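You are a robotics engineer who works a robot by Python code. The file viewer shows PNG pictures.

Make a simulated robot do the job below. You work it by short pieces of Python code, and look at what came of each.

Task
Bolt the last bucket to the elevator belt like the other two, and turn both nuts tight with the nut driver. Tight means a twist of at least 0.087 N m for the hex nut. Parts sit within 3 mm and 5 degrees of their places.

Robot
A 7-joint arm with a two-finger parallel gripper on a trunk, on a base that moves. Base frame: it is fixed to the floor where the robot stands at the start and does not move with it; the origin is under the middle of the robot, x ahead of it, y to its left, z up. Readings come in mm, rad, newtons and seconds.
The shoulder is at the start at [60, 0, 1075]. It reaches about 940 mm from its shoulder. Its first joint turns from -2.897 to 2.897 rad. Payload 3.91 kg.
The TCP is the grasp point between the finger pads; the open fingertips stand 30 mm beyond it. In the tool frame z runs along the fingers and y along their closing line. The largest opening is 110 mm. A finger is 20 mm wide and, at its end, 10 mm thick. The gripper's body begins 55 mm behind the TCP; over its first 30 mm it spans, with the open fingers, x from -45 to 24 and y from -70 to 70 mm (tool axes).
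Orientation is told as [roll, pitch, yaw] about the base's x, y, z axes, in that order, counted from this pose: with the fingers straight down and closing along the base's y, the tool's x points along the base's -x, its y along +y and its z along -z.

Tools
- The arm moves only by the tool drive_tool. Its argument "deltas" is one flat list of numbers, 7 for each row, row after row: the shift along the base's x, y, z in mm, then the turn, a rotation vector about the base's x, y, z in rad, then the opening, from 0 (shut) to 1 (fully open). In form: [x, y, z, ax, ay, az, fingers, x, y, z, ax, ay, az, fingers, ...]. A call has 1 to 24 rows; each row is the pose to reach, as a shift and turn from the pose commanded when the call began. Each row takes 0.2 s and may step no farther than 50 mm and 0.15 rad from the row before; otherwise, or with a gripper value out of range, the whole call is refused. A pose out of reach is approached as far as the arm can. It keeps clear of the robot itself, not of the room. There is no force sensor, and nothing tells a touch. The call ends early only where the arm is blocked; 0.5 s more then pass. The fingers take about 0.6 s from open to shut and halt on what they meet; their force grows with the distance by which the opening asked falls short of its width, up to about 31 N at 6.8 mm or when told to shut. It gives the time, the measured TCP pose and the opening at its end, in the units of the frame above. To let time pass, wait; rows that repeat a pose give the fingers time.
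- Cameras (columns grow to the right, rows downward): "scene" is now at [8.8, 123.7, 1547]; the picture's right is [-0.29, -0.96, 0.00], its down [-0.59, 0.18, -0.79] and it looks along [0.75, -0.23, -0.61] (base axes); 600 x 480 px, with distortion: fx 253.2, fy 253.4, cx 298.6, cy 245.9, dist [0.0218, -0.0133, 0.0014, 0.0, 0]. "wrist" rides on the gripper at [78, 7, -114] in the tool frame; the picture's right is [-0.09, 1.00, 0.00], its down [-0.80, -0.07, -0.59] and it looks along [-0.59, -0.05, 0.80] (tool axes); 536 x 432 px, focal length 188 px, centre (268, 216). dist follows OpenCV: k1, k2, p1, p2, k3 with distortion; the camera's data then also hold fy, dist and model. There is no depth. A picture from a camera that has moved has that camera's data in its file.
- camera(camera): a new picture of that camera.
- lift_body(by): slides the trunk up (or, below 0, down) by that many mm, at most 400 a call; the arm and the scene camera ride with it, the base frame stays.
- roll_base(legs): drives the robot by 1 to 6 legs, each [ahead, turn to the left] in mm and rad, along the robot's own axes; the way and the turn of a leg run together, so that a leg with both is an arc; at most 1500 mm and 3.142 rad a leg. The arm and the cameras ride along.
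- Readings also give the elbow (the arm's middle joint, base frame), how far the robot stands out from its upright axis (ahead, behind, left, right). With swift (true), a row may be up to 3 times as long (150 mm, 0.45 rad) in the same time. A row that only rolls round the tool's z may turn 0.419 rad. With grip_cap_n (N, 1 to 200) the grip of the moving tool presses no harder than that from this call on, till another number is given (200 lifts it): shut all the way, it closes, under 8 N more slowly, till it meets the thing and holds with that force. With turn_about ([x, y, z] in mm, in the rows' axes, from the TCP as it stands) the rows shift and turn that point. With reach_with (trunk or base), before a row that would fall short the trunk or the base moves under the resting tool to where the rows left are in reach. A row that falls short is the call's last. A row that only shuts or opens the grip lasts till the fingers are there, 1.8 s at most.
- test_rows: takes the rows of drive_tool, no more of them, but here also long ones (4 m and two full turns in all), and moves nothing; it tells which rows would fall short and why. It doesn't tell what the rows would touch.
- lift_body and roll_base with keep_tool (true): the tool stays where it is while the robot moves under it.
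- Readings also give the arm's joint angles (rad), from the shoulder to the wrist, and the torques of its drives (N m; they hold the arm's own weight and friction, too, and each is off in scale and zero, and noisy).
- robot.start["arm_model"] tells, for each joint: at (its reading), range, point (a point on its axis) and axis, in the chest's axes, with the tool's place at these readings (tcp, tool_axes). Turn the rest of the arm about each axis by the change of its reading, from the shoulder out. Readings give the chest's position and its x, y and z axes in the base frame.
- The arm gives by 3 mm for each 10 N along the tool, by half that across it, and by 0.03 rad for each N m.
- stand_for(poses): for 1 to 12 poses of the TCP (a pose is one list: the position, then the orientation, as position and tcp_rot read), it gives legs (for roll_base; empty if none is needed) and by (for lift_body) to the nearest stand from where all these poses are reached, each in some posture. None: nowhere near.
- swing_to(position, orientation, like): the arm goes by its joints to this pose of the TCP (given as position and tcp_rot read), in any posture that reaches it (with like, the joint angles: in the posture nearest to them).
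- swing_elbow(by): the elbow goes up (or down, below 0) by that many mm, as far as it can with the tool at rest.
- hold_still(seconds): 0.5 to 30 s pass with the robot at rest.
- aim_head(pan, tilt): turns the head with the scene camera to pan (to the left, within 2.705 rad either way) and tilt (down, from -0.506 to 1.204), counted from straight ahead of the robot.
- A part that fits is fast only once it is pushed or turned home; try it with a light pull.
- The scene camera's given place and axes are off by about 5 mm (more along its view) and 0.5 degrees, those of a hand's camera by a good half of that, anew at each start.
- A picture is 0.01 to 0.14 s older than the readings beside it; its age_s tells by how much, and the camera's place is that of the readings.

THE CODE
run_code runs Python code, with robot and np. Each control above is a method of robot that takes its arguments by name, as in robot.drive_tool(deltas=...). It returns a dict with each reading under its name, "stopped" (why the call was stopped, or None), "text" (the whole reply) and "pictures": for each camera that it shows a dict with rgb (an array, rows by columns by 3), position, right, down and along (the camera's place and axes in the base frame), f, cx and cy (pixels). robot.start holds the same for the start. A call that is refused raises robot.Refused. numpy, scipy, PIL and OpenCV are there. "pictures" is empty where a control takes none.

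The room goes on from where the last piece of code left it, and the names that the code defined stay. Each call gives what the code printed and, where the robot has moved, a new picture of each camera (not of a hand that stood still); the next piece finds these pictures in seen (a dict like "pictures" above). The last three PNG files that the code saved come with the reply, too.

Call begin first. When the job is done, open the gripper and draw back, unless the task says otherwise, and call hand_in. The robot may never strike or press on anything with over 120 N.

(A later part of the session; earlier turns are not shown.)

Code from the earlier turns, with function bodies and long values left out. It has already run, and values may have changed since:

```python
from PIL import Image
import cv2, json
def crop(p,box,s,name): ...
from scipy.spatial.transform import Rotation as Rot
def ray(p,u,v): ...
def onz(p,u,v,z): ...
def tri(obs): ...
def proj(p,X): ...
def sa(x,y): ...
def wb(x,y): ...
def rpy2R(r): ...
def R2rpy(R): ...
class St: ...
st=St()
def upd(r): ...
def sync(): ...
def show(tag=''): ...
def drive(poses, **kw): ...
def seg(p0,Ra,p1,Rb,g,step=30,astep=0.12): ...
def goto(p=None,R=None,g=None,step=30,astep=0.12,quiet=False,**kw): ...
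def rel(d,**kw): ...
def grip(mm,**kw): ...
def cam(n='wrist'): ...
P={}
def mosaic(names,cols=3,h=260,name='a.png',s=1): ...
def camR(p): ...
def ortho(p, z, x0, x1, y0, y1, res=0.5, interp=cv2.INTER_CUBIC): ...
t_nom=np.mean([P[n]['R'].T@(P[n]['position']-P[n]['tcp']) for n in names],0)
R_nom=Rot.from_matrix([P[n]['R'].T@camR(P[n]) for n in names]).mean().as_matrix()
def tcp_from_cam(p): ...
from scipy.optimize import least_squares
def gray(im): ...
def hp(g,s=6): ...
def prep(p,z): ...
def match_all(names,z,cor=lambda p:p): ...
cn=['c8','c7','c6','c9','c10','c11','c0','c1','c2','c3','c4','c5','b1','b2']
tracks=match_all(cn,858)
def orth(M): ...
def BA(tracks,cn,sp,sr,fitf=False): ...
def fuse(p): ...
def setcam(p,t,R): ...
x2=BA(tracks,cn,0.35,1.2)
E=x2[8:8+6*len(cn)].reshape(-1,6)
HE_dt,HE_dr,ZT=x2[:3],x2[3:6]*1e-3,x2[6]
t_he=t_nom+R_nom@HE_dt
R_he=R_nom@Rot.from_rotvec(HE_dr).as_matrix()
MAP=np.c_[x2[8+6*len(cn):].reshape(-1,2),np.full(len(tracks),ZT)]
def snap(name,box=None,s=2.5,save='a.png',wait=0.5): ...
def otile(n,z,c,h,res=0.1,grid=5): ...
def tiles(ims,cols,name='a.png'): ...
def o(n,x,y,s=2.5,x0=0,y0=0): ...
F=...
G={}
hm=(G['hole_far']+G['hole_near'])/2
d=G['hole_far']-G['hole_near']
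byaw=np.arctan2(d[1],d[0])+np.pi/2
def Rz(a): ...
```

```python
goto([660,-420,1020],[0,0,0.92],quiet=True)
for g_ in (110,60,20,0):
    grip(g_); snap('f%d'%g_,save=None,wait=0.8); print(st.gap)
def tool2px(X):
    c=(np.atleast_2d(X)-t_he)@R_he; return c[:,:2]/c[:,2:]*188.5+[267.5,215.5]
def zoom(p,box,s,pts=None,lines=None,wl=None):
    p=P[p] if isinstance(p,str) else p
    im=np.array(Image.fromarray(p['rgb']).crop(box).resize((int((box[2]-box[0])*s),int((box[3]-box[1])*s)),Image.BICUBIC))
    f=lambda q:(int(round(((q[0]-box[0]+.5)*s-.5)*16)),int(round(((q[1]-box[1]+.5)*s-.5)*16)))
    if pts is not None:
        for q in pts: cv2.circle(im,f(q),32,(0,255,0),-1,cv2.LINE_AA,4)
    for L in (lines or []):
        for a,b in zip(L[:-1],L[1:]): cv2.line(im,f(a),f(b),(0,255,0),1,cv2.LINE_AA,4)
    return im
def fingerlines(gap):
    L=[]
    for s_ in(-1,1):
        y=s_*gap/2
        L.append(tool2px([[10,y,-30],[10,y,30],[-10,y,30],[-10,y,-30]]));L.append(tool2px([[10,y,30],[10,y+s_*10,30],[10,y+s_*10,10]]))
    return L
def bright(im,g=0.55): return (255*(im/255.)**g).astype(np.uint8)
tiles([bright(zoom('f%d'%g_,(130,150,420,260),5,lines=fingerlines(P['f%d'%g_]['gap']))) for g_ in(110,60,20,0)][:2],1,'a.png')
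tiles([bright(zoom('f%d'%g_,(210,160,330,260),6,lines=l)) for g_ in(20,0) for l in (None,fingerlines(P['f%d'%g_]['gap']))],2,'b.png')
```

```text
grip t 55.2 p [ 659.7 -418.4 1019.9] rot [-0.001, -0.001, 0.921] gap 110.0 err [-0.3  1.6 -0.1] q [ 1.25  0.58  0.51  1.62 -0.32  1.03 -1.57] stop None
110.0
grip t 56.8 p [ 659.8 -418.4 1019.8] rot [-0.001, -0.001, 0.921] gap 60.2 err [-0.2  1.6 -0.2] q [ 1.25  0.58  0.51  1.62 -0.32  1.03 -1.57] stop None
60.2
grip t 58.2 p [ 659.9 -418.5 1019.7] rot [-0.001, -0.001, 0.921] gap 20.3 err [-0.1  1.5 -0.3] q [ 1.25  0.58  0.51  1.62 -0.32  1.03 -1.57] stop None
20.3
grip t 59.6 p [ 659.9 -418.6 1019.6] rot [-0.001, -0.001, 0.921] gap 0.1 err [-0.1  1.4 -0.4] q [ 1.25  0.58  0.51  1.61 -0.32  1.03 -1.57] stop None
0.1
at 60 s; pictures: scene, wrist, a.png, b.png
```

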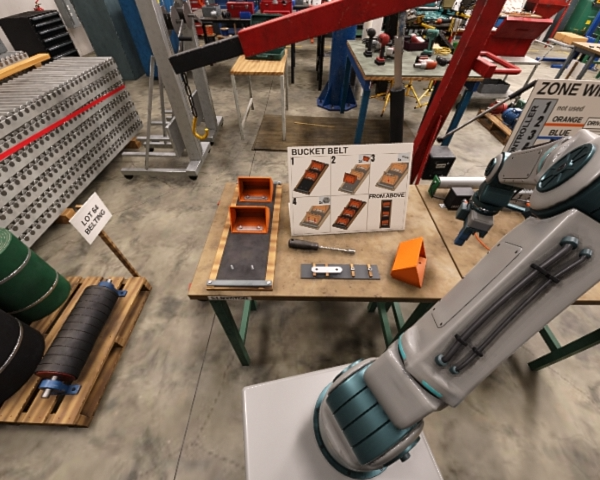

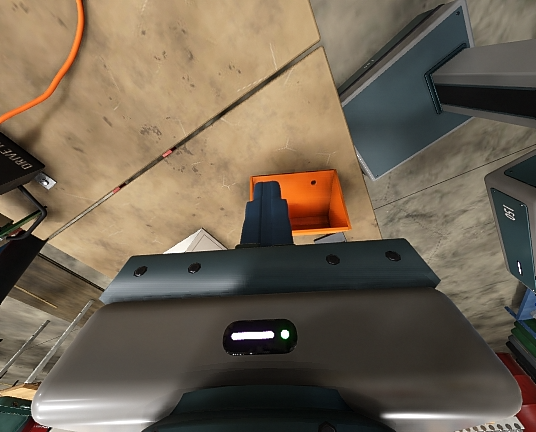

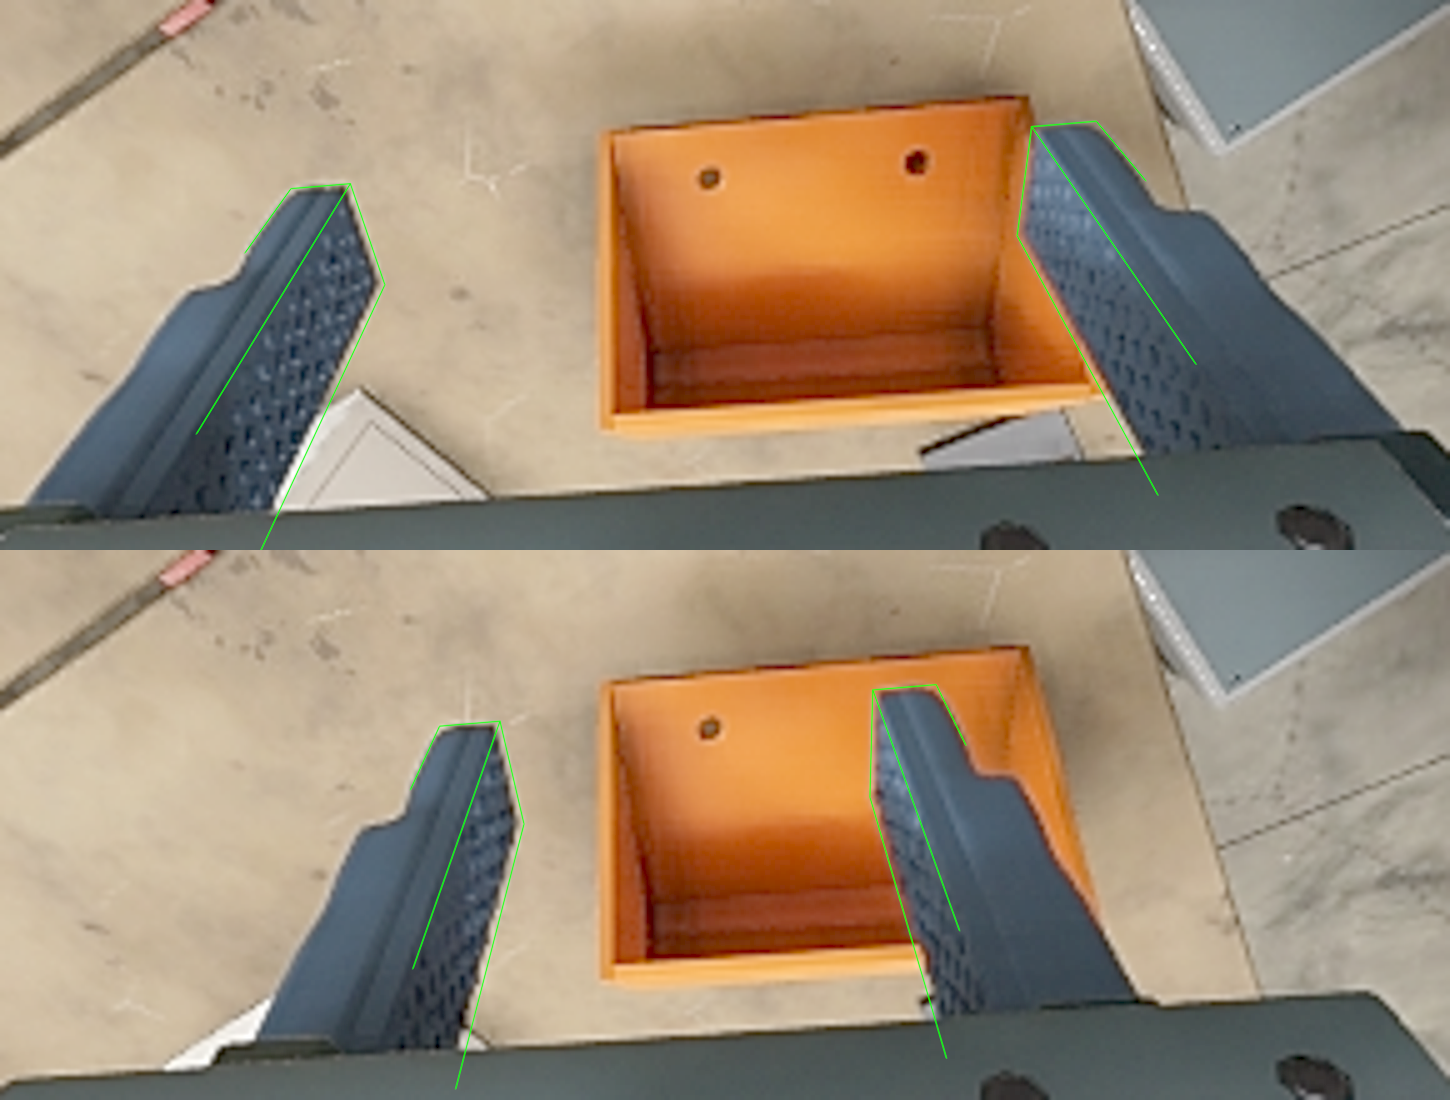

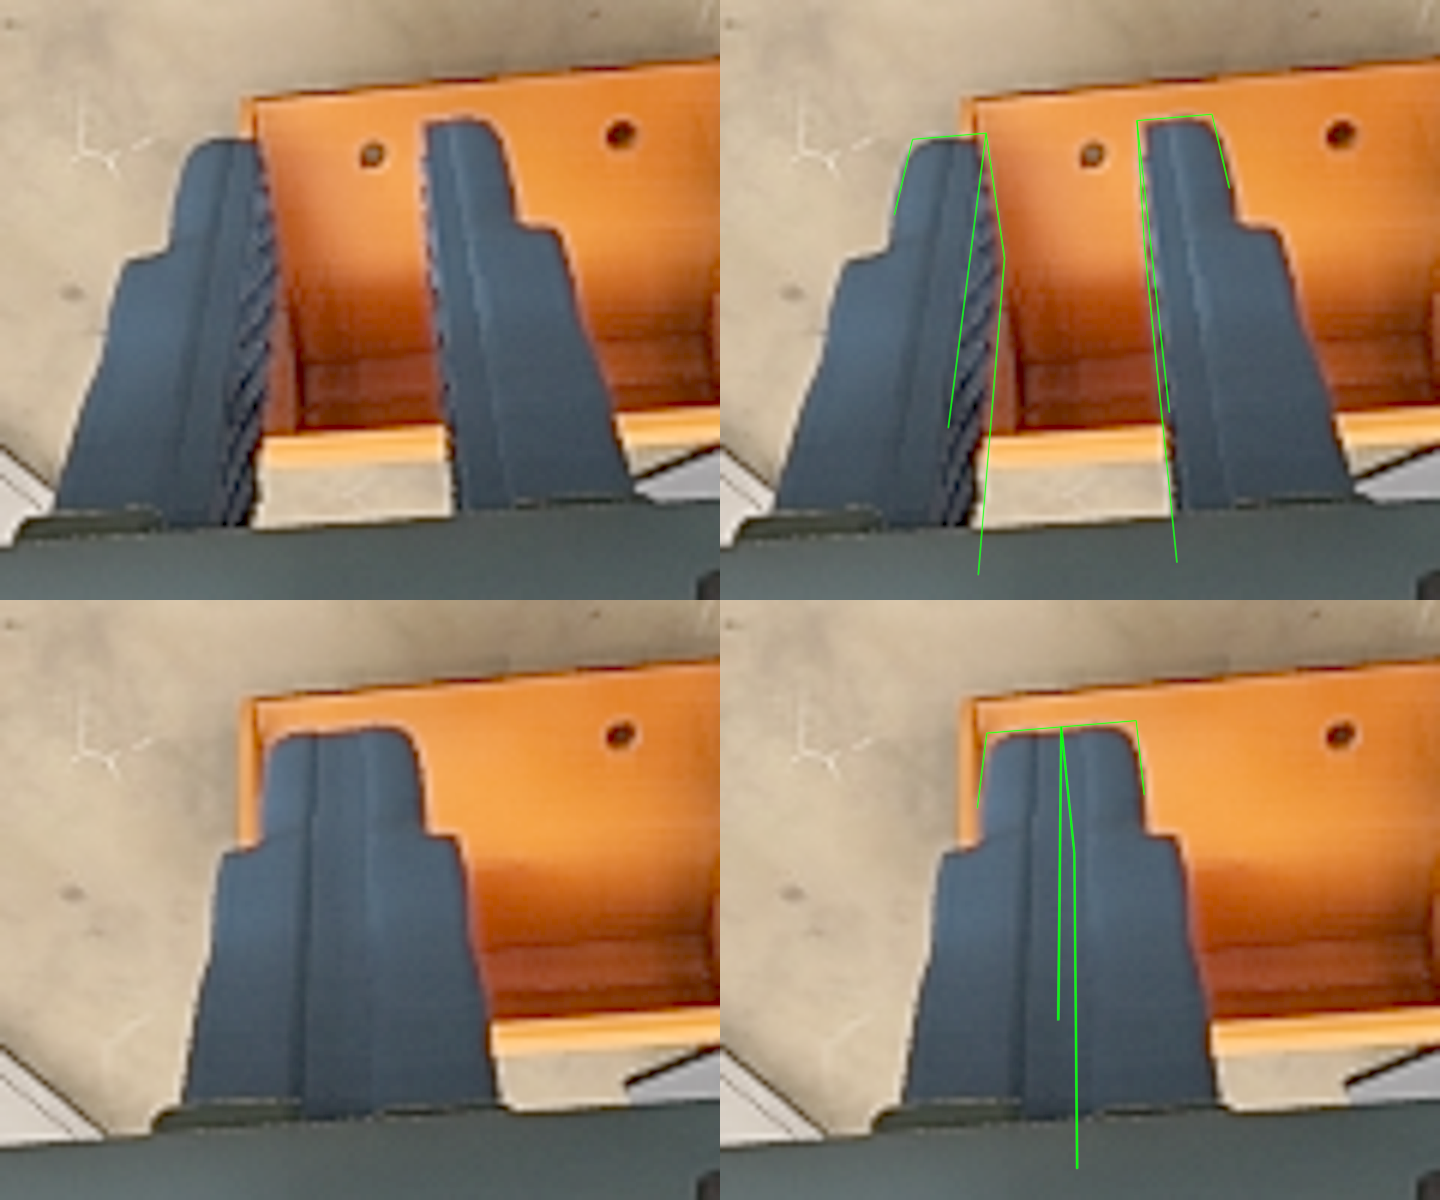

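```python
BO=np.array([670.35,-351.5,ZT]);BY=0.924
def bw(x,y,z): return BO+Rz(BY)@np.array([x,y,z],float)
goto(bw(9,63,160),[0,0,BY],g=26/110)
goto(bw(9,63,120));p=snap('k3')
def bucket_lines(O,Rm):
    L=[]
    for s_ in(-1,1):
        L.append([[-17.5,s_*64.5,0],[26,s_*64.5,89],[80,s_*64.5,33]])
        L.append([[3.8*np.cos(a),s_*31.9+3.8*np.sin(a),3.3] for a in np.linspace(0,2*np.pi,17)])
    L.append([[-17.5,-64.5,3],[-17.5,64.5,3]]);L.append([[26,-64.5,89],[26,64.5,89]])
    return [O+np.array(l)@Rm.T for l in L]
Image.fromarray(zoom('k3',(80,70,340,260),5,lines=[proj(p,l) for l in bucket_lines(BO,Rz(BY))])).save('a.png')
```

```text
t 61.7 p [ 624.9 -306.7 1020.8] rot [-0.003, 0.001, 0.921] gap 25.7 err [-0.6 -0.3  1.3] q [ 1.26  0.33  0.56  2.   -0.23  0.86 -1.5 ] stop None
 t 62.6 p [ 626.6 -305.5  980. ] rot [-0.002, 0.0, 0.924] gap 25.7 err [1.1 0.9 0.5] q [ 1.25  0.41  0.56  2.04 -0.3   0.77 -1.43] stop None
at 63 s; pictures: scene, wrist, a.png
```

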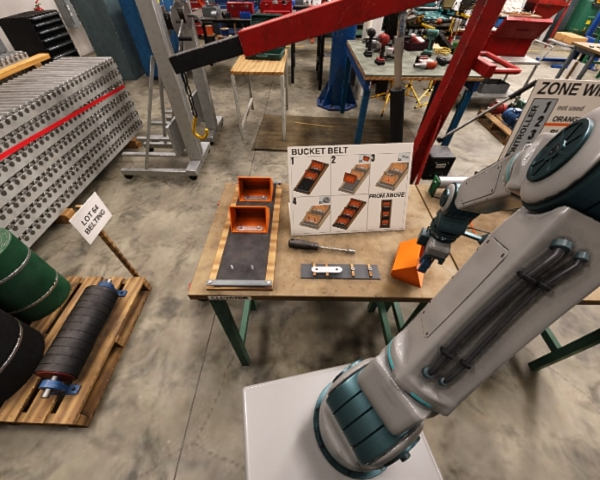

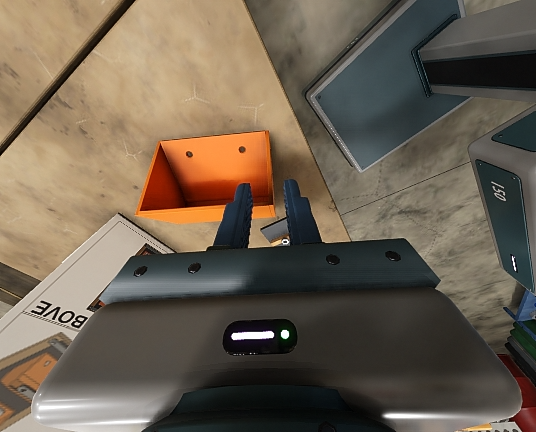

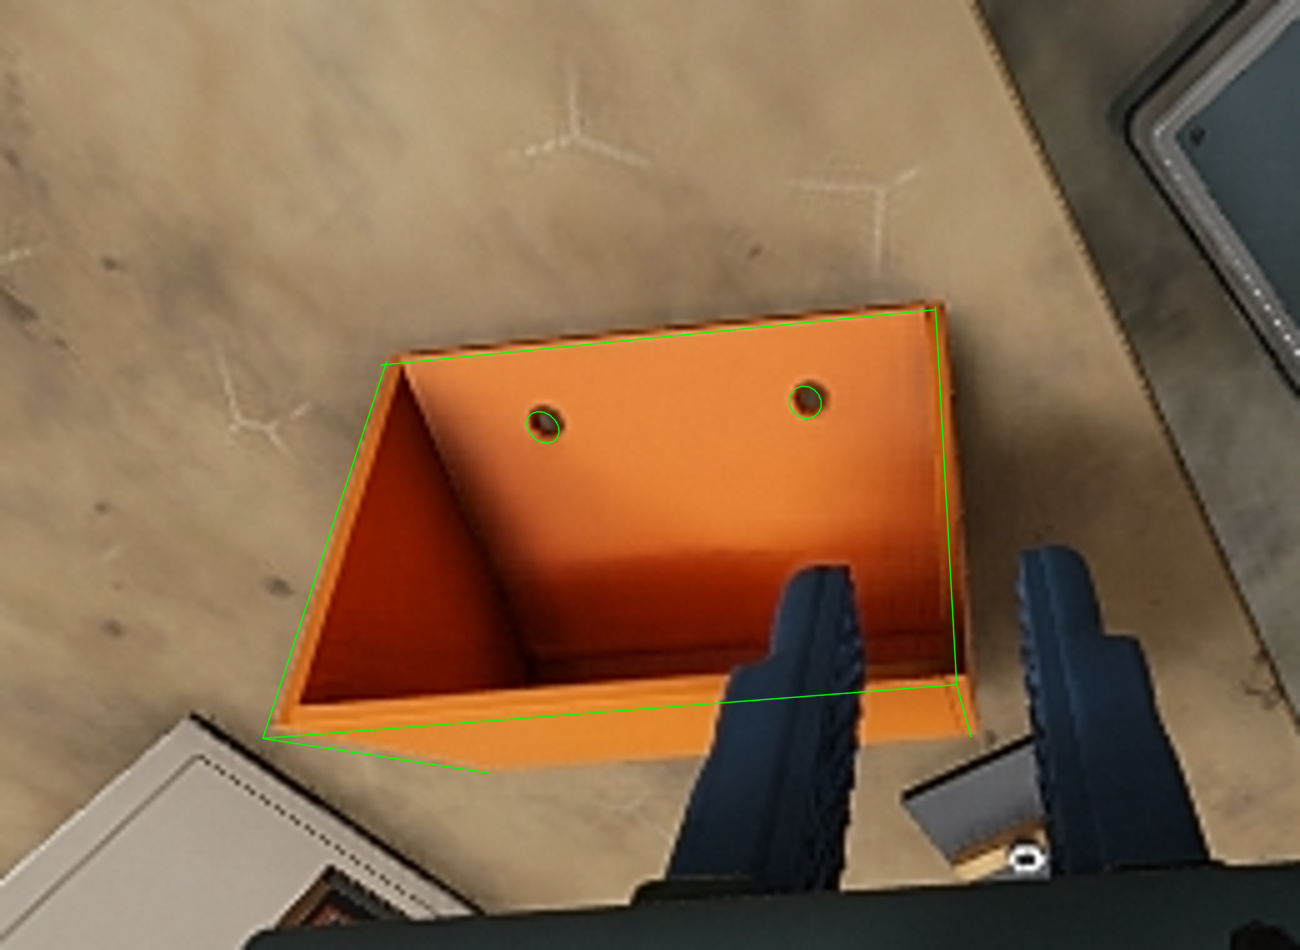

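```python
goto(bw(7,63.8,80),step=15)
goto(bw(7,63.8,44),step=10);p=snap('k4')
Image.fromarray(zoom('k4',(80,70,340,260),5,lines=[proj(p,l) for l in bucket_lines(BO,Rz(BY))])).save('a.png')
```

```text
t 64.2 p [ 621.9 -307.5  939.8] rot [-0.003, 0.0, 0.923] gap 25.7 err [-1.8 -0.   0.3] q [ 1.21  0.48  0.5   2.08 -0.37  0.67 -1.39] stop None
 t 65.4 p [ 623.9 -307.   902.3] rot [-0.002, 0.001, 0.921] gap 25.7 err [ 0.2  0.5 -1.2] q [ 1.17  0.55  0.45  2.09 -0.42  0.59 -1.34] stop None
at 66 s; pictures: scene, wrist, a.png
```

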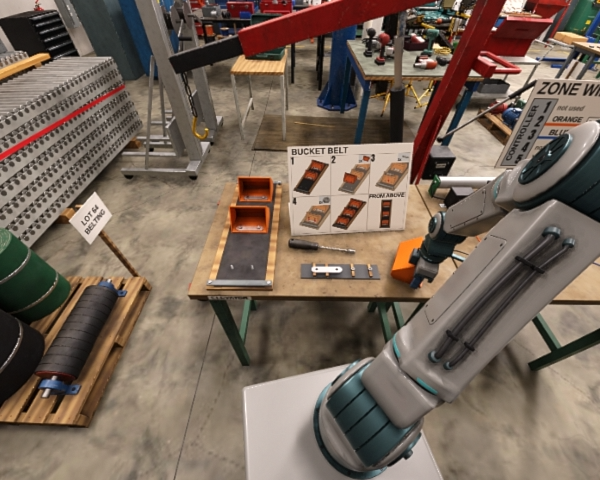

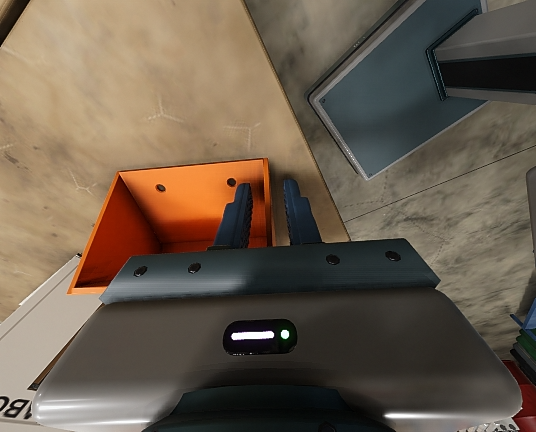

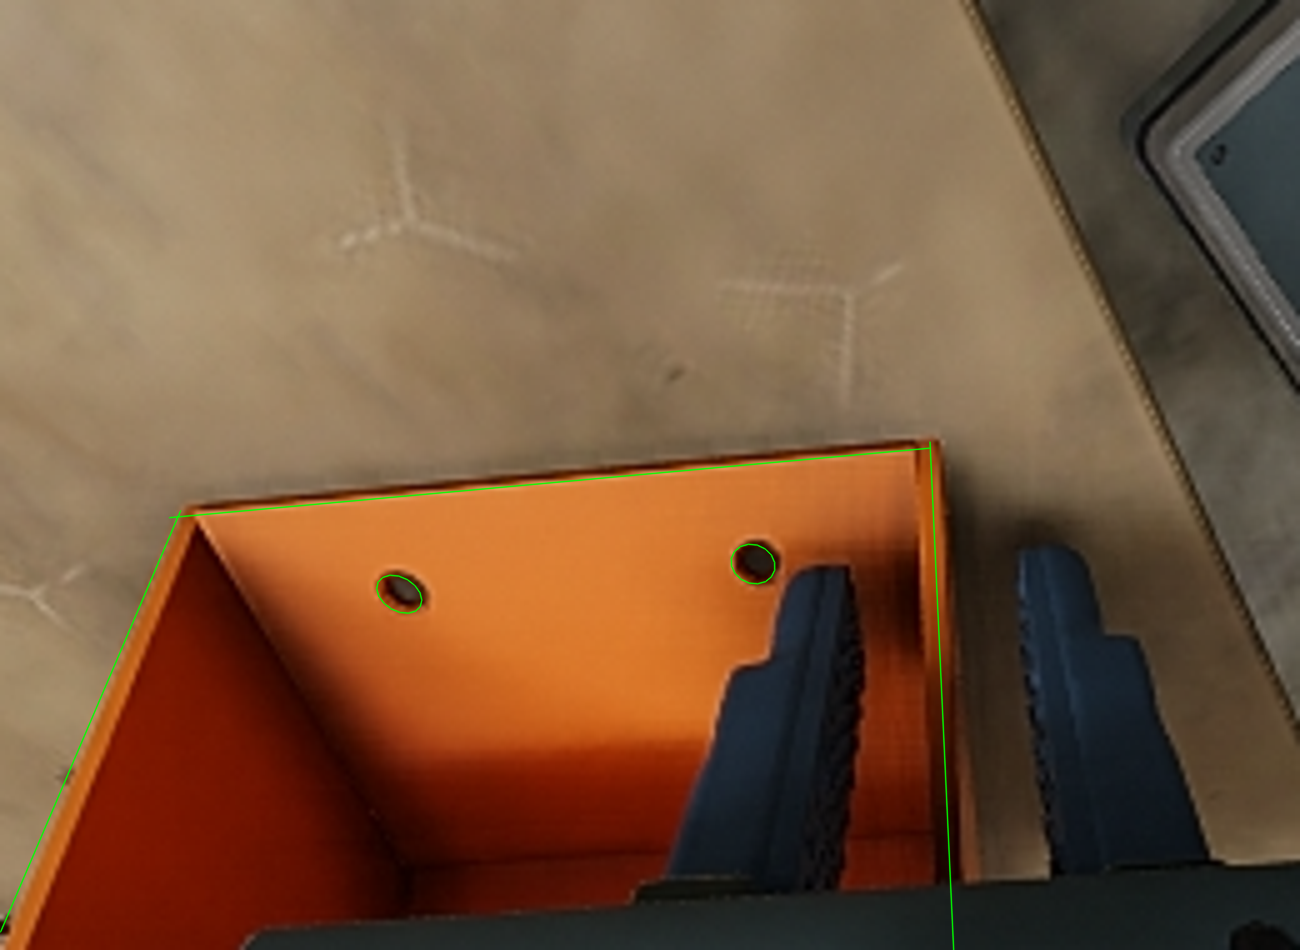

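```python
def blob(p,uv,r=6,dark=True,ch=None):
    p=P[p] if isinstance(p,str) else p
    g=p['rgb'][...,ch].astype(np.float32) if ch is not None else gray(p['rgb'])
    u,v=uv
    for it in range(3):
        a=cv2.resize(cv2.getRectSubPix(g,(2*r+1,2*r+1),(float(u),float(v))),None,fx=8,fy=8,interpolation=cv2.INTER_CUBIC)
        if dark:a=-a
        n=a.shape[0];yy,xx=np.mgrid[:n,:n];rr=np.hypot(xx-(n-1)/2,yy-(n-1)/2)
        bg=np.median(a[(rr>n*0.42)&(rr<n*0.5)]);fg=np.percentile(a[rr<n*0.25],75)
        m=((a>(bg+fg)/2)&(rr<n*0.5)).astype(np.uint8)
        k,lab,s_,c=cv2.connectedComponentsWithStats(m);j=1+np.argmax(s_[1:,4])
        cs,_=cv2.findContours((lab==j).astype(np.uint8),cv2.RETR_EXTERNAL,cv2.CHAIN_APPROX_NONE)
        M=cv2.moments(cv2.convexHull(cs[0]))
        u+=(M['m10']/M['m00']-(n-1)/2)/8;v+=(M['m01']/M['m00']-(n-1)/2)/8
    return np.array([u,v]),np.sqrt(M['m00']/np.pi)/4
def toolray(uv):
    d=R_he@np.array([(uv[0]-267.5)/188.5,(uv[1]-215.5)/188.5,1]);return d
def tool_at(uv,z):
    d=toolray(uv);return t_he+d*(z-t_he[2])/d[2]
grip(8);grip(0);snap('k5',save=None)
rel([0,0,30],step=10);snap('k6',box=(40,100,340,320),s=4)
for n in('k4','k5','k6'):
    h=[blob(n,q,8,ch=0) for q in((160,188),(231,182))];print(n,h,[tool_at(q[0],39.7).round(2) for q in h])
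print(st.tau)
```

```text
grip t 66.4 p [ 623.5 -306.9  902.2] rot [-0.002, 0.001, 0.921] gap 7.6 err [-0.2  0.6 -1.3] q [ 1.17  0.55  0.45  2.09 -0.42  0.59 -1.34] stop None
grip t 67.0 p [ 623.5 -307.   902. ] rot [0.0, 0.001, 0.921] gap 3.7 err [-0.2  0.5 -1.5] q [ 1.17  0.55  0.45  2.09 -0.42  0.59 -1.34] stop None
 t 68.5 p [ 622.5 -307.6  932.3] rot [0.0, 0.003, 0.921] gap 3.7 err [-1.2 -0.1 -1.2] q [ 1.2   0.49  0.49  2.08 -0.37  0.66 -1.38] stop None
k4 [(array([160.30111654, 187.70543017]), np.float64(8.230450938647769)), (array([231.11903753, 182.00284599]), np.float64(8.735833973500402))] [array([  7.03, -94.26,  39.7 ]), array([  6.79, -30.95,  39.7 ])]
k5 [(array([159.67282984, 188.01633277]), np.float64(8.052682293869795)), (array([230.73365034, 181.96979976]), np.float64(8.317611695989315))] [array([  6.78, -94.95,  39.7 ]), array([  6.85, -31.28,  39.7 ])]
k6 [(array([159.67913899, 187.9572264 ]), np.float64(7.954497913946024)), (array([230.73873661, 181.96427011]), np.float64(8.035369996185196))] [array([  6.84, -94.91,  39.7 ]), array([  6.85, -31.27,  39.7 ])]
[-1.100e+00 -1.789e+01  1.330e+00 -6.960e+00  1.000e-02 -3.100e-01
  3.000e-02]
at 69 s; pictures: scene, wrist, a.png
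```

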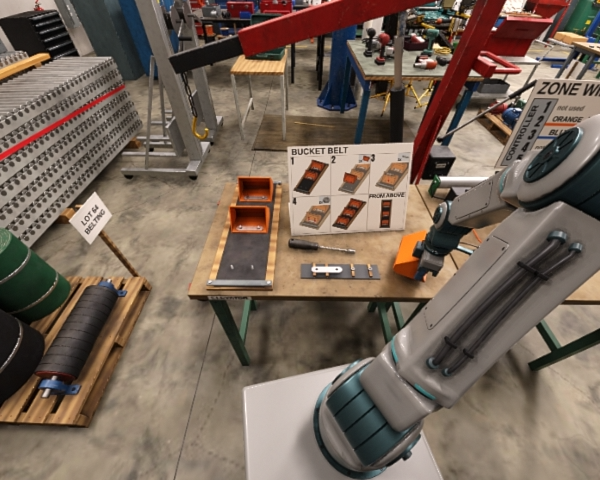

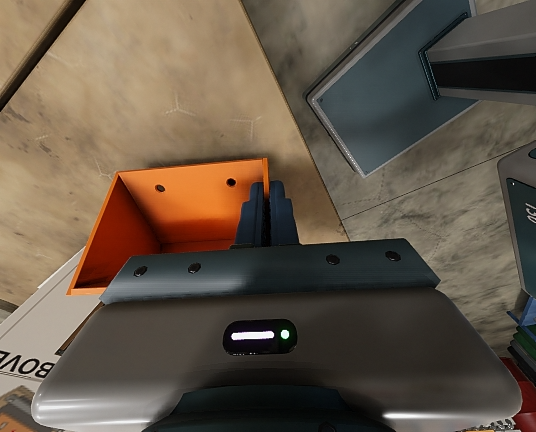

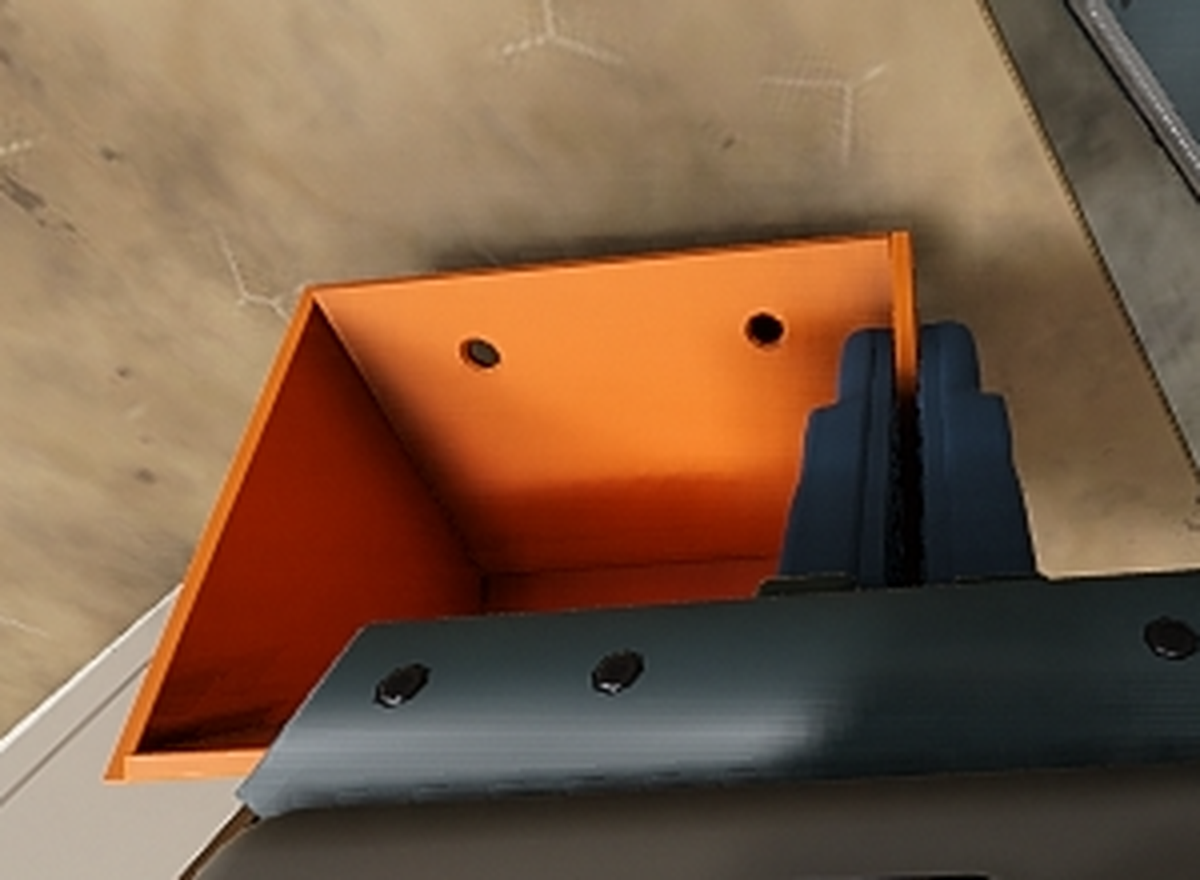

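```python
def ob(n,x,y,z): 
    u,v=proj(P[n],[x,y,z])[0];return (P[n],u,v)
BL,e1=tri([ob(n,*q,896) for n,q in dict(b2=(778.3,235.7),c0=(778.2,235.4),c1=(778,235.2),c2=(778.3,235.2),c4=(778.7,235.5),c5=(778,234.7),c6=(778,233.8)).items()])
BR,e2=tri([ob(n,*q,896) for n,q in dict(b2=(765.2,173.8),c0=(765.2,173.2),c1=(764.8,172.8),c2=(765,172.6),c3=(765.1,173.8),c5=(764.5,172.5),c6=(765,172.3)).items()])
print(BL,e1,BR,e2)
BM=(BL+BR)/2;d=BL-BR;YB=np.arctan2(d[1],d[0])-np.pi/2;print(BM,YB,np.linalg.norm(d))
RB=rpy2R([0,0,YB]);ex=Rz(YB)[:,0];ey=Rz(YB)[:,1];ez=np.array([0,0,1.])
HT=np.array([6.85,-63.1,43.0])
def tcp_for(pt,tool_pt,R): return np.array(pt,float)-R@np.array(tool_pt,float)
rel([0,0,70],step=20,quiet=True)
goto([690,-60,1005],[0,0,0.3],step=25,astep=0.08,quiet=True)
goto(tcp_for(BM+ex*22+ez*60,HT,RB),RB,step=25,astep=0.08)
goto(tcp_for(BM+ex*22+ez*12,HT,RB),RB,step=12)
p=snap('k7',save=None)
Image.fromarray(zoom('k7',(90,110,310,260),6,pts=proj(p,[BL,BR]))).save('a.png')
h=[blob('k7',q,8,ch=0) for q in((160,188),(231,182))];print([tool_at(q[0],39.7).round(2) for q in h])
```

```text
[778.7 235.8 894.4] [0.1, 0.0, 0.1, 0.1, 0.1, 0.2, 0.1] [765.4 173.1 894.5] [0.1, 0.2, 0.2, 0.4, 0.2, 0.1, 0.3]
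[772.05 204.45 894.45] -0.20902294280626554 64.09516362409884
 t 76.3 p [812.8 259.3 998.1] rot [0.0, -0.008, -0.211] gap 3.7 err [-0.6 -0.9  0.6] q [-0.14  0.65  0.5   1.57 -0.35  1.01  0.96] stop None
 t 77.6 p [811.1 260.9 950.7] rot [0.001, -0.004, -0.208] gap 3.7 err [-2.3  0.7  1.2] q [-0.17  0.71  0.46  1.6  -0.38  0.92  0.98] stop None
[array([  6.67, -94.82,  39.7 ]), array([  6.67, -31.19,  39.7 ])]
at 78 s; pictures: scene, wrist, a.png
```

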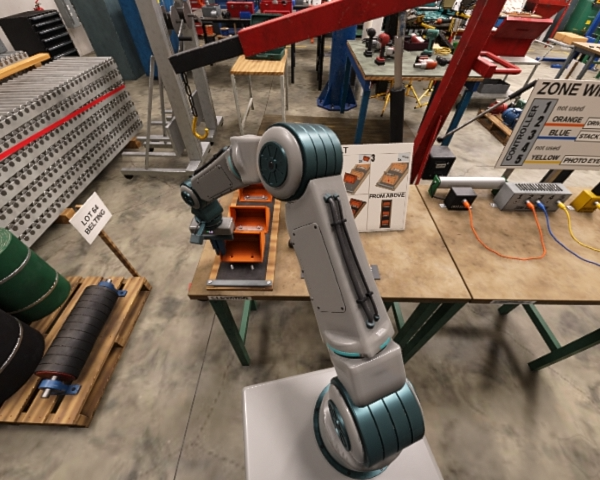

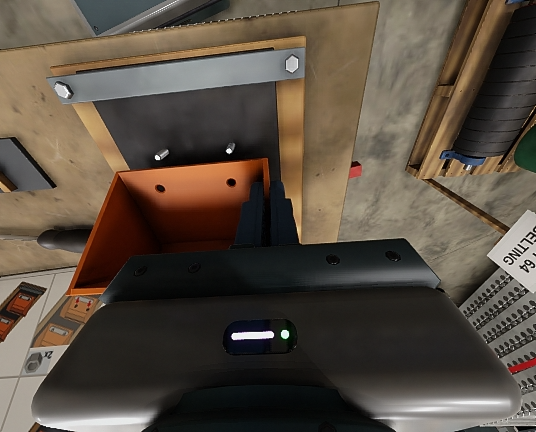

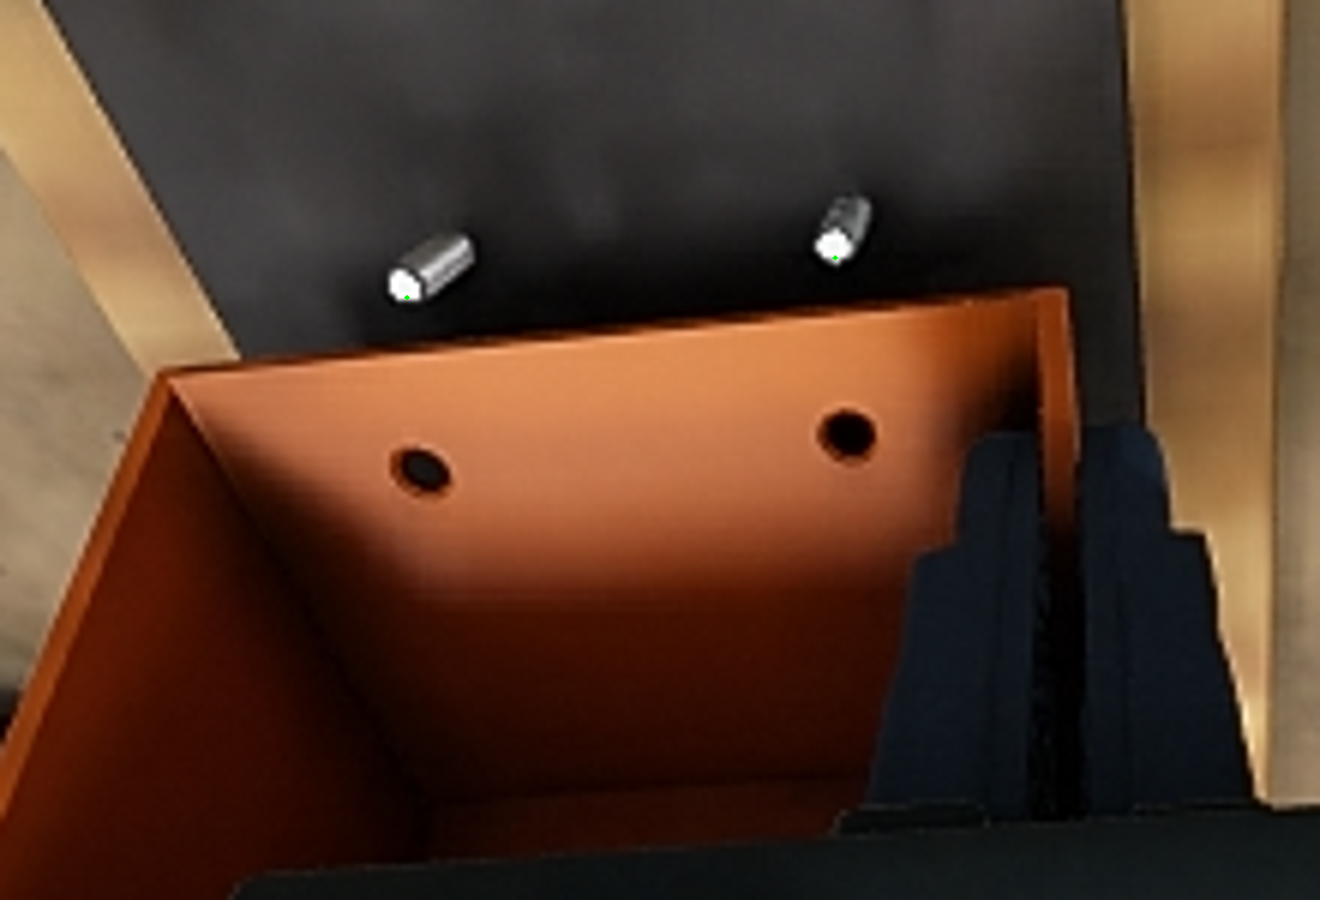

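```python
def patch(p,X,h,res,Rp=None):
    n=int(round(h/res));a=np.arange(-n,n+1)*res
    A,B=np.meshgrid(-a,-a,indexing='ij')
    pts=np.array(X)+np.stack([A.ravel(),B.ravel(),0*A.ravel()],1)
    uv=proj(p,pts).astype(np.float32).reshape(A.shape+(2,))
    if 'g' not in p: p['g']=gray(p['rgb'])
    return cv2.remap(p['g'],uv[...,0],uv[...,1],cv2.INTER_CUBIC),uv
def inview(p,uv,mask=True):
    if uv.min()<1 or uv[...,0].max()>534 or uv[...,1].max()>430: return False
    if mask and uv[...,1].max()>235: return False
    return True
def ncc(p,ref,X,h=7,s=4,res=0.4,hpf=True):
    T,uvT=patch(ref,X,h,res);A,uvA=patch(p,X,h+s,res)
    if not inview(p,uvA) or not inview(ref,uvT): return None
    if hpf: T=hp(T,7);A=hp(A,7)
    Rr=cv2.matchTemplate(A,T,cv2.TM_CCOEFF_NORMED);_,mx,_,(i,j)=cv2.minMaxLoc(Rr);m=Rr.shape[0]-1
    if i in(0,m) or j in(0,m): return None
    di=0.5*(Rr[j,i-1]-Rr[j,i+1])/(Rr[j,i-1]-2*mx+Rr[j,i+1]);dj=0.5*(Rr[j-1,i]-Rr[j+1,i])/(Rr[j-1,i]-2*mx+Rr[j+1,i])
    Xs=np.array(X)+[-(j+dj-m/2)*res,-(i+di-m/2)*res,0]
    return proj(p,Xs)[0],mx
def vdir(p,X): d=np.array(X)-p['position'];return d/np.linalg.norm(d)
LM=[(MAP[k],[t[0] for t in tr],7) for k,tr in enumerate(tracks)]
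def add_landmark(X,refs,h=9):
    X=np.array(X,float)
    for it in range(3):
        obs=[(P[refs[0]],)+tuple(proj(P[refs[0]],X)[0])];nm=[refs[0]]
        for n in refs[1:]:
            r_=ncc(P[n],P[refs[0]],X,h,5)
            if r_ and r_[1]>0.6: obs.append((P[n],)+tuple(r_[0]));nm.append(n)
        if len(obs)<3: print('fail',X);return
        A=np.zeros((3,3));b=np.zeros(3)
        for q in obs:
            o_,d=ray(*q);M=np.eye(3)-np.outer(d,d);A+=M;b+=M@o_
        X=np.linalg.solve(A,b)
    print(X.round(2),nm,tri(obs)[1]);LM.append((X,nm,h));return X
H1=add_landmark([700,128.5,886],['c0','b1','b2','c1','c2','c3','c4','c5','c6'])
H2=add_landmark([736.5,304,886],['c0','b1','c2','b2','c1','c3','c4','c5','c6'])
def localize(name,verbose=True,extra=[],apply=True):
    p=P[name];obs=[]
    for X,refs,h in LM:
        uv=proj(p,X)[0]
        if not(3<uv[0]<533 and 3<uv[1]<235) or (X-p['position'])@p['along']<30: continue
        rf=max(refs,key=lambda n:vdir(P[n],X)@vdir(p,X)+0.001*(-np.linalg.norm(X-P[n]['position'])))
        r_=ncc(p,P[rf],X,h)
        if r_ and r_[1]>0.72: obs.append((X,r_[0],1.0 if h==7 else 1.5))
    obs+=extra
    if len(obs)<3: print('few',len(obs));return p
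    X=np.array([q[0] for q in obs]);U=np.array([q[1] for q in obs]);w=np.array([q[2] for q in obs])
    def pose(x): return p['ft']+x[:3],Rot.from_rotvec(x[3:]*1e-3).as_matrix()@p['fR']
    def f(x):
        t,R=pose(x);c=(X-t-R@t_he)@(R@R_he);return np.r_[((c[:,:2]/c[:,2:]*188.5+[267.5,215.5]-U)*w[:,None]/0.25).ravel(),x[:3]/0.8,x[3:]/2.0]
    s=least_squares(f,np.zeros(6),loss='cauchy');t,R=pose(s.x)
    p['lt'],p['lR']=t,R
    if apply: setcam(p,t+R@t_he,R@R_he)
    if verbose: print(name,'n',len(obs),'corr',s.x.round(2),'res',(np.median(np.abs(f(s.x)[:-6]))*0.25).round(2),'true-cmd',(t-p['cp']).round(2),(Rot.from_matrix(R@p['cR'].T).as_rotvec()*1e3).round(1))
    return p
p=localize('k7')
print(p['raw']['position'],tcp_from_cam(p['raw']),p['tcp'])
Image.fromarray(zoom('k7',(90,110,310,260),6,pts=proj(p,[BL,BR]))).save('a.png')
```

```text
[699.77 127.62 883.13] ['c0', 'b1', 'c1', 'c3', 'c4'] [0.1, 0.1, 0.0, 0.0, 0.1]
[736.1  305.24 883.43] ['c0', 'b1', 'c2', 'c1'] [0.2, 0.2, 0.2, 0.1]
k7 n 102 corr [ 1.59 -0.38 -0.2  -1.38 -1.13 -1.07] res 0.12 true-cmd [-0.13  0.18  0.34] [-0.7 -3.8 -0. ]
[ 737.   283.5 1062.5] (array([811.93179462, 260.59893079, 949.58839091]), array([[-9.78457139e-01,  2.06442096e-01,  1.81353740e-03],
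       [ 2.06443937e-01,  9.78458024e-01,  8.92523447e-04],
       [-1.59021581e-03,  1.24768974e-03, -9.99997957e-01]])) [811.2 261.  950.6]
at 78 s; pictures: a.png
```

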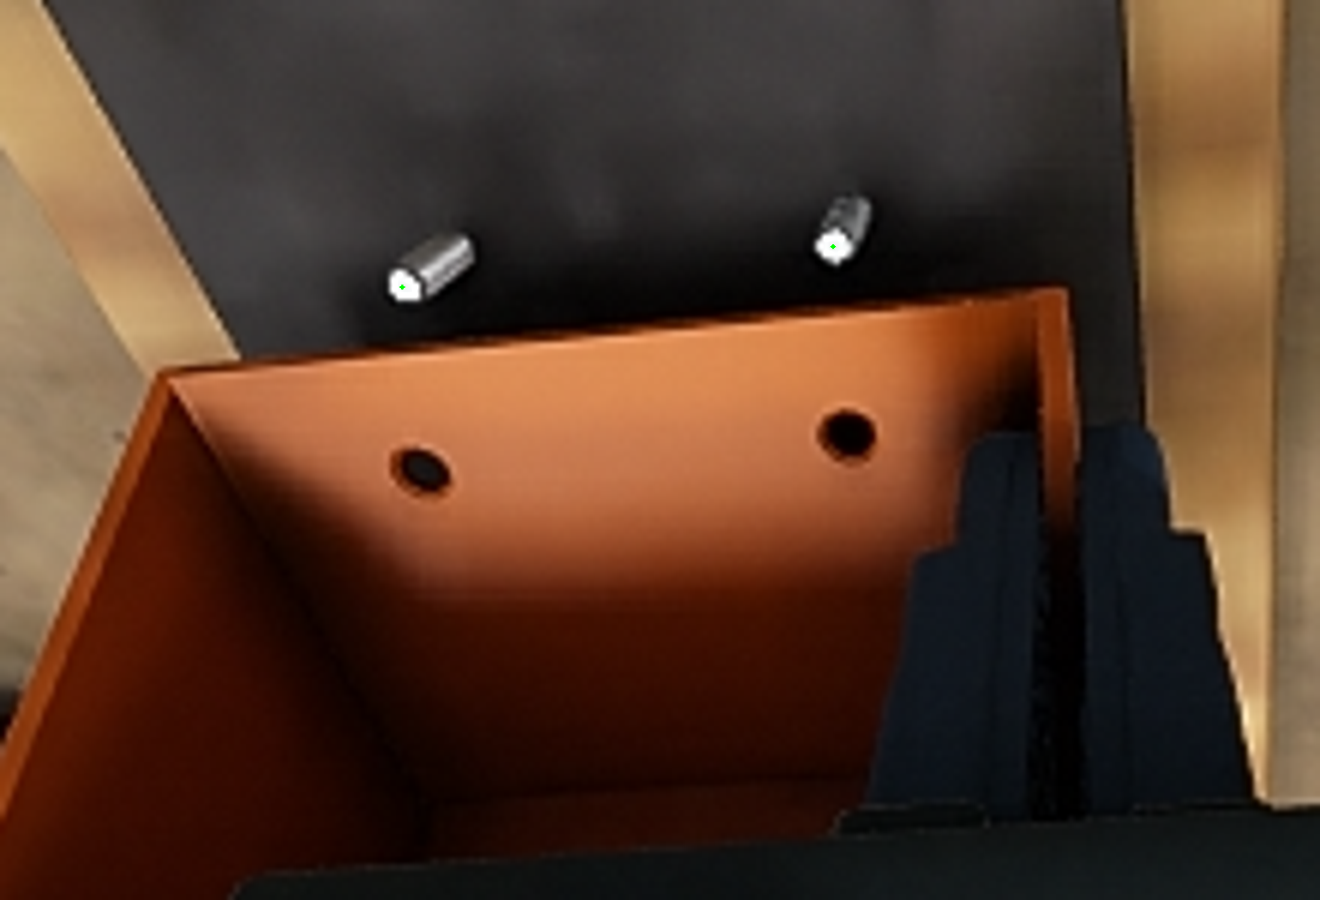

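```python
HT=np.array([6.7,-63.0,43.0])
goto(tcp_for(BM+ez*10,HT,RB),RB,step=10,quiet=True)
goto(tcp_for(BM+ez*3,HT,RB),RB,step=5)
def holes_off(n):
    p=P[n];out=[]
    for tp,B in(([6.7,-31.2,43],BL),([6.7,-94.8,43],BR)):
        w=p['lt']+p['lR']@np.array(tp);out.append((Rz(-YB)@(w-B)).round(2))
    return out
snap('k8',save=None);p=localize('k8');print(holes_off('k8'))
Image.fromarray(zoom('k8',(130,150,280,220),9,pts=proj(p,[BL,BR]))).save('a.png')
```

```text
t 79.8 p [792.  265.5 939.7] rot [0.001, -0.004, -0.207] gap 3.7 err [ 0.3  0.8 -0.8] q [-0.16  0.7   0.49  1.67 -0.41  0.87  1.03] stop None
k8 n 81 corr [-0.15  0.85  0.12  0.55 -0.12  0.1 ] res 0.1 true-cmd [ 0.26  0.3  -0.01] [-0.8 -4.1 -0.2]
[array([0.37, 0.11, 3.02]), array([0.36, 0.6 , 2.91])]
at 80 s; pictures: scene, wrist, a.png
```

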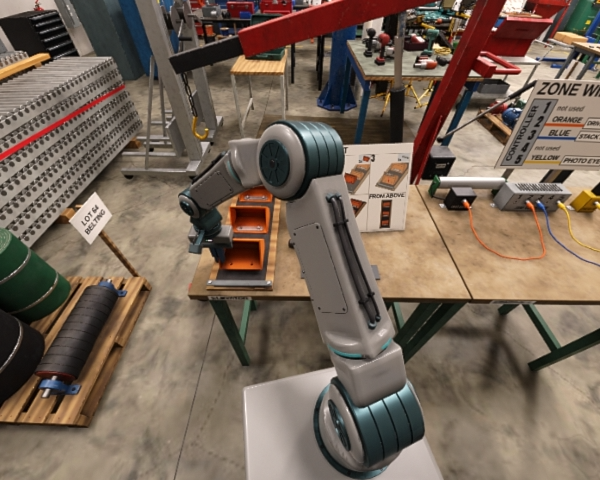

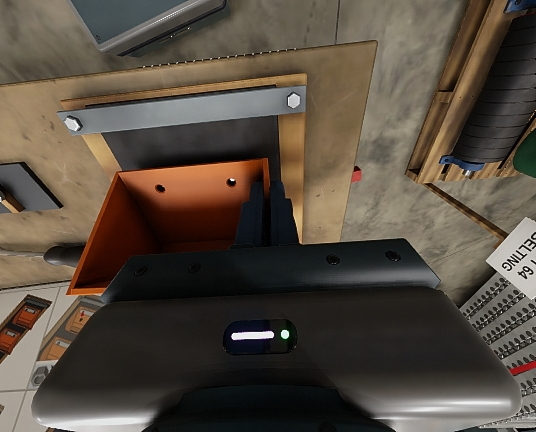

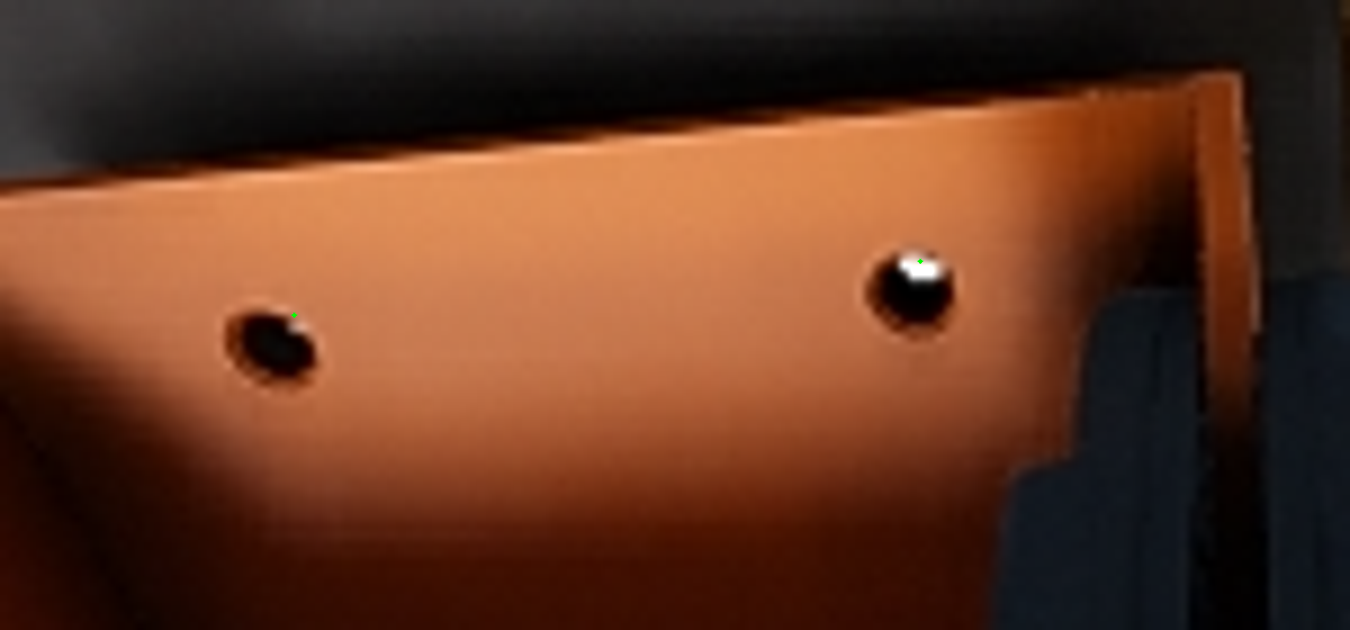

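```python
rel(-0.35*ex-0.3*ey-4*ez,step=2,quiet=True)
rel(-4*ez,step=2)
snap('k9',save=None);p=localize('k9');print(holes_off('k9'),st.tau)
Image.fromarray(zoom('k9',(130,150,280,220),9,pts=proj(p,[BL,BR]))).save('a.png')
```

```text
t 82.0 p [790.6 266.2 932.3] rot [0.001, -0.004, -0.208] gap 3.7 err [-0.7  1.7 -0.2] q [-0.17  0.71  0.48  1.68 -0.42  0.85  1.04] stop None
k9 n 76 corr [-0.38 -0.18  0.05 -1.02 -0.06 -0.48] res 0.1 true-cmd [-0.15  0.84  0.08] [-0.4 -4.2 -0.1]
[array([-0.5 ,  0.27, -4.91]), array([-0.51,  0.77, -5.05])] [ -0.87 -23.79   2.62  -8.07  -0.03  -0.24   0.03]
at 83 s; pictures: scene, wrist, a.png
```

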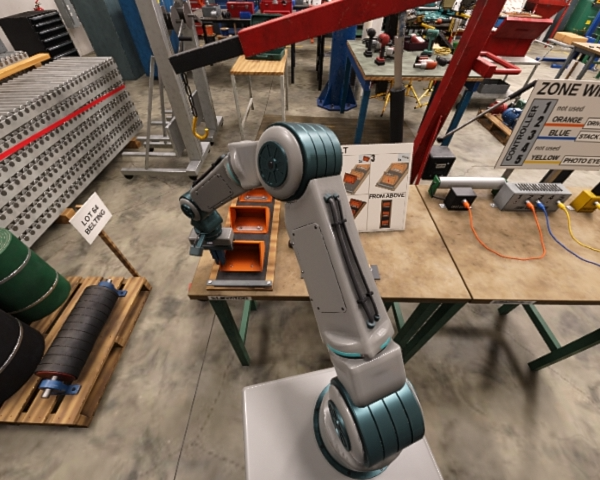

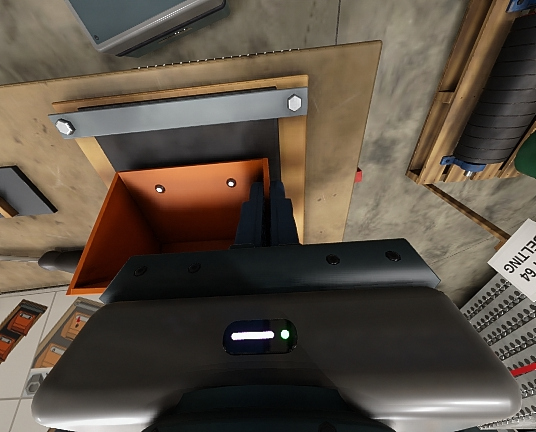

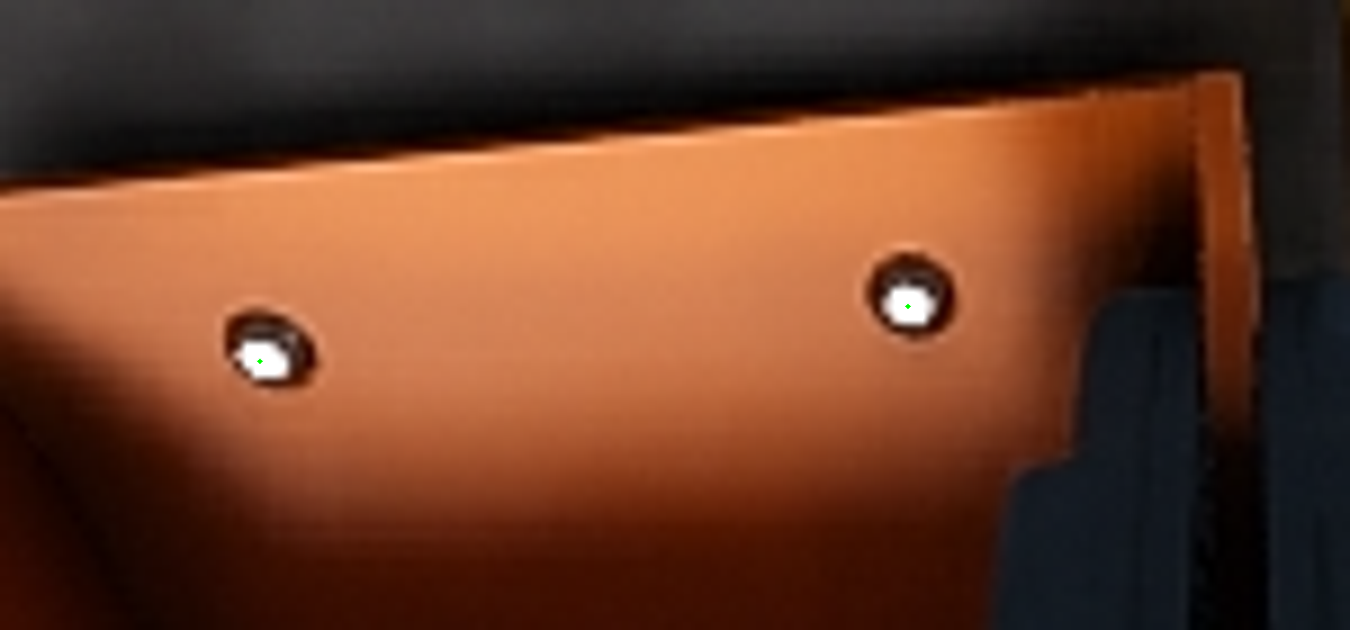

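```python
rel(0.4*ex-0.3*ey-9*ez,step=3,quiet=True)
for k in range(5):
    snap('k10',save=None);p=localize('k10');print(holes_off('k10'),st.tau)
    if p['lt'][2]-p['cp'][2]>0.6: break
    rel(-1.5*ez,quiet=True)
Image.fromarray(zoom('k10',(130,150,280,220),9,pts=proj(p,[BL,BR]))).save('a.png')
```

```text
k10 n 61 corr [ 0.27  0.02 -0.18 -1.05  0.56 -0.89] res 0.08 true-cmd [0.17 0.11 0.69] [ 0.  -4.6 -0.5]
[array([  0.37,  -0.66, -13.32]), array([  0.34,  -0.16, -13.48])] [ -0.25 -23.73   2.15  -7.75  -0.16  -0.23   0.  ]
at 84 s; pictures: scene, wrist, a.png
```

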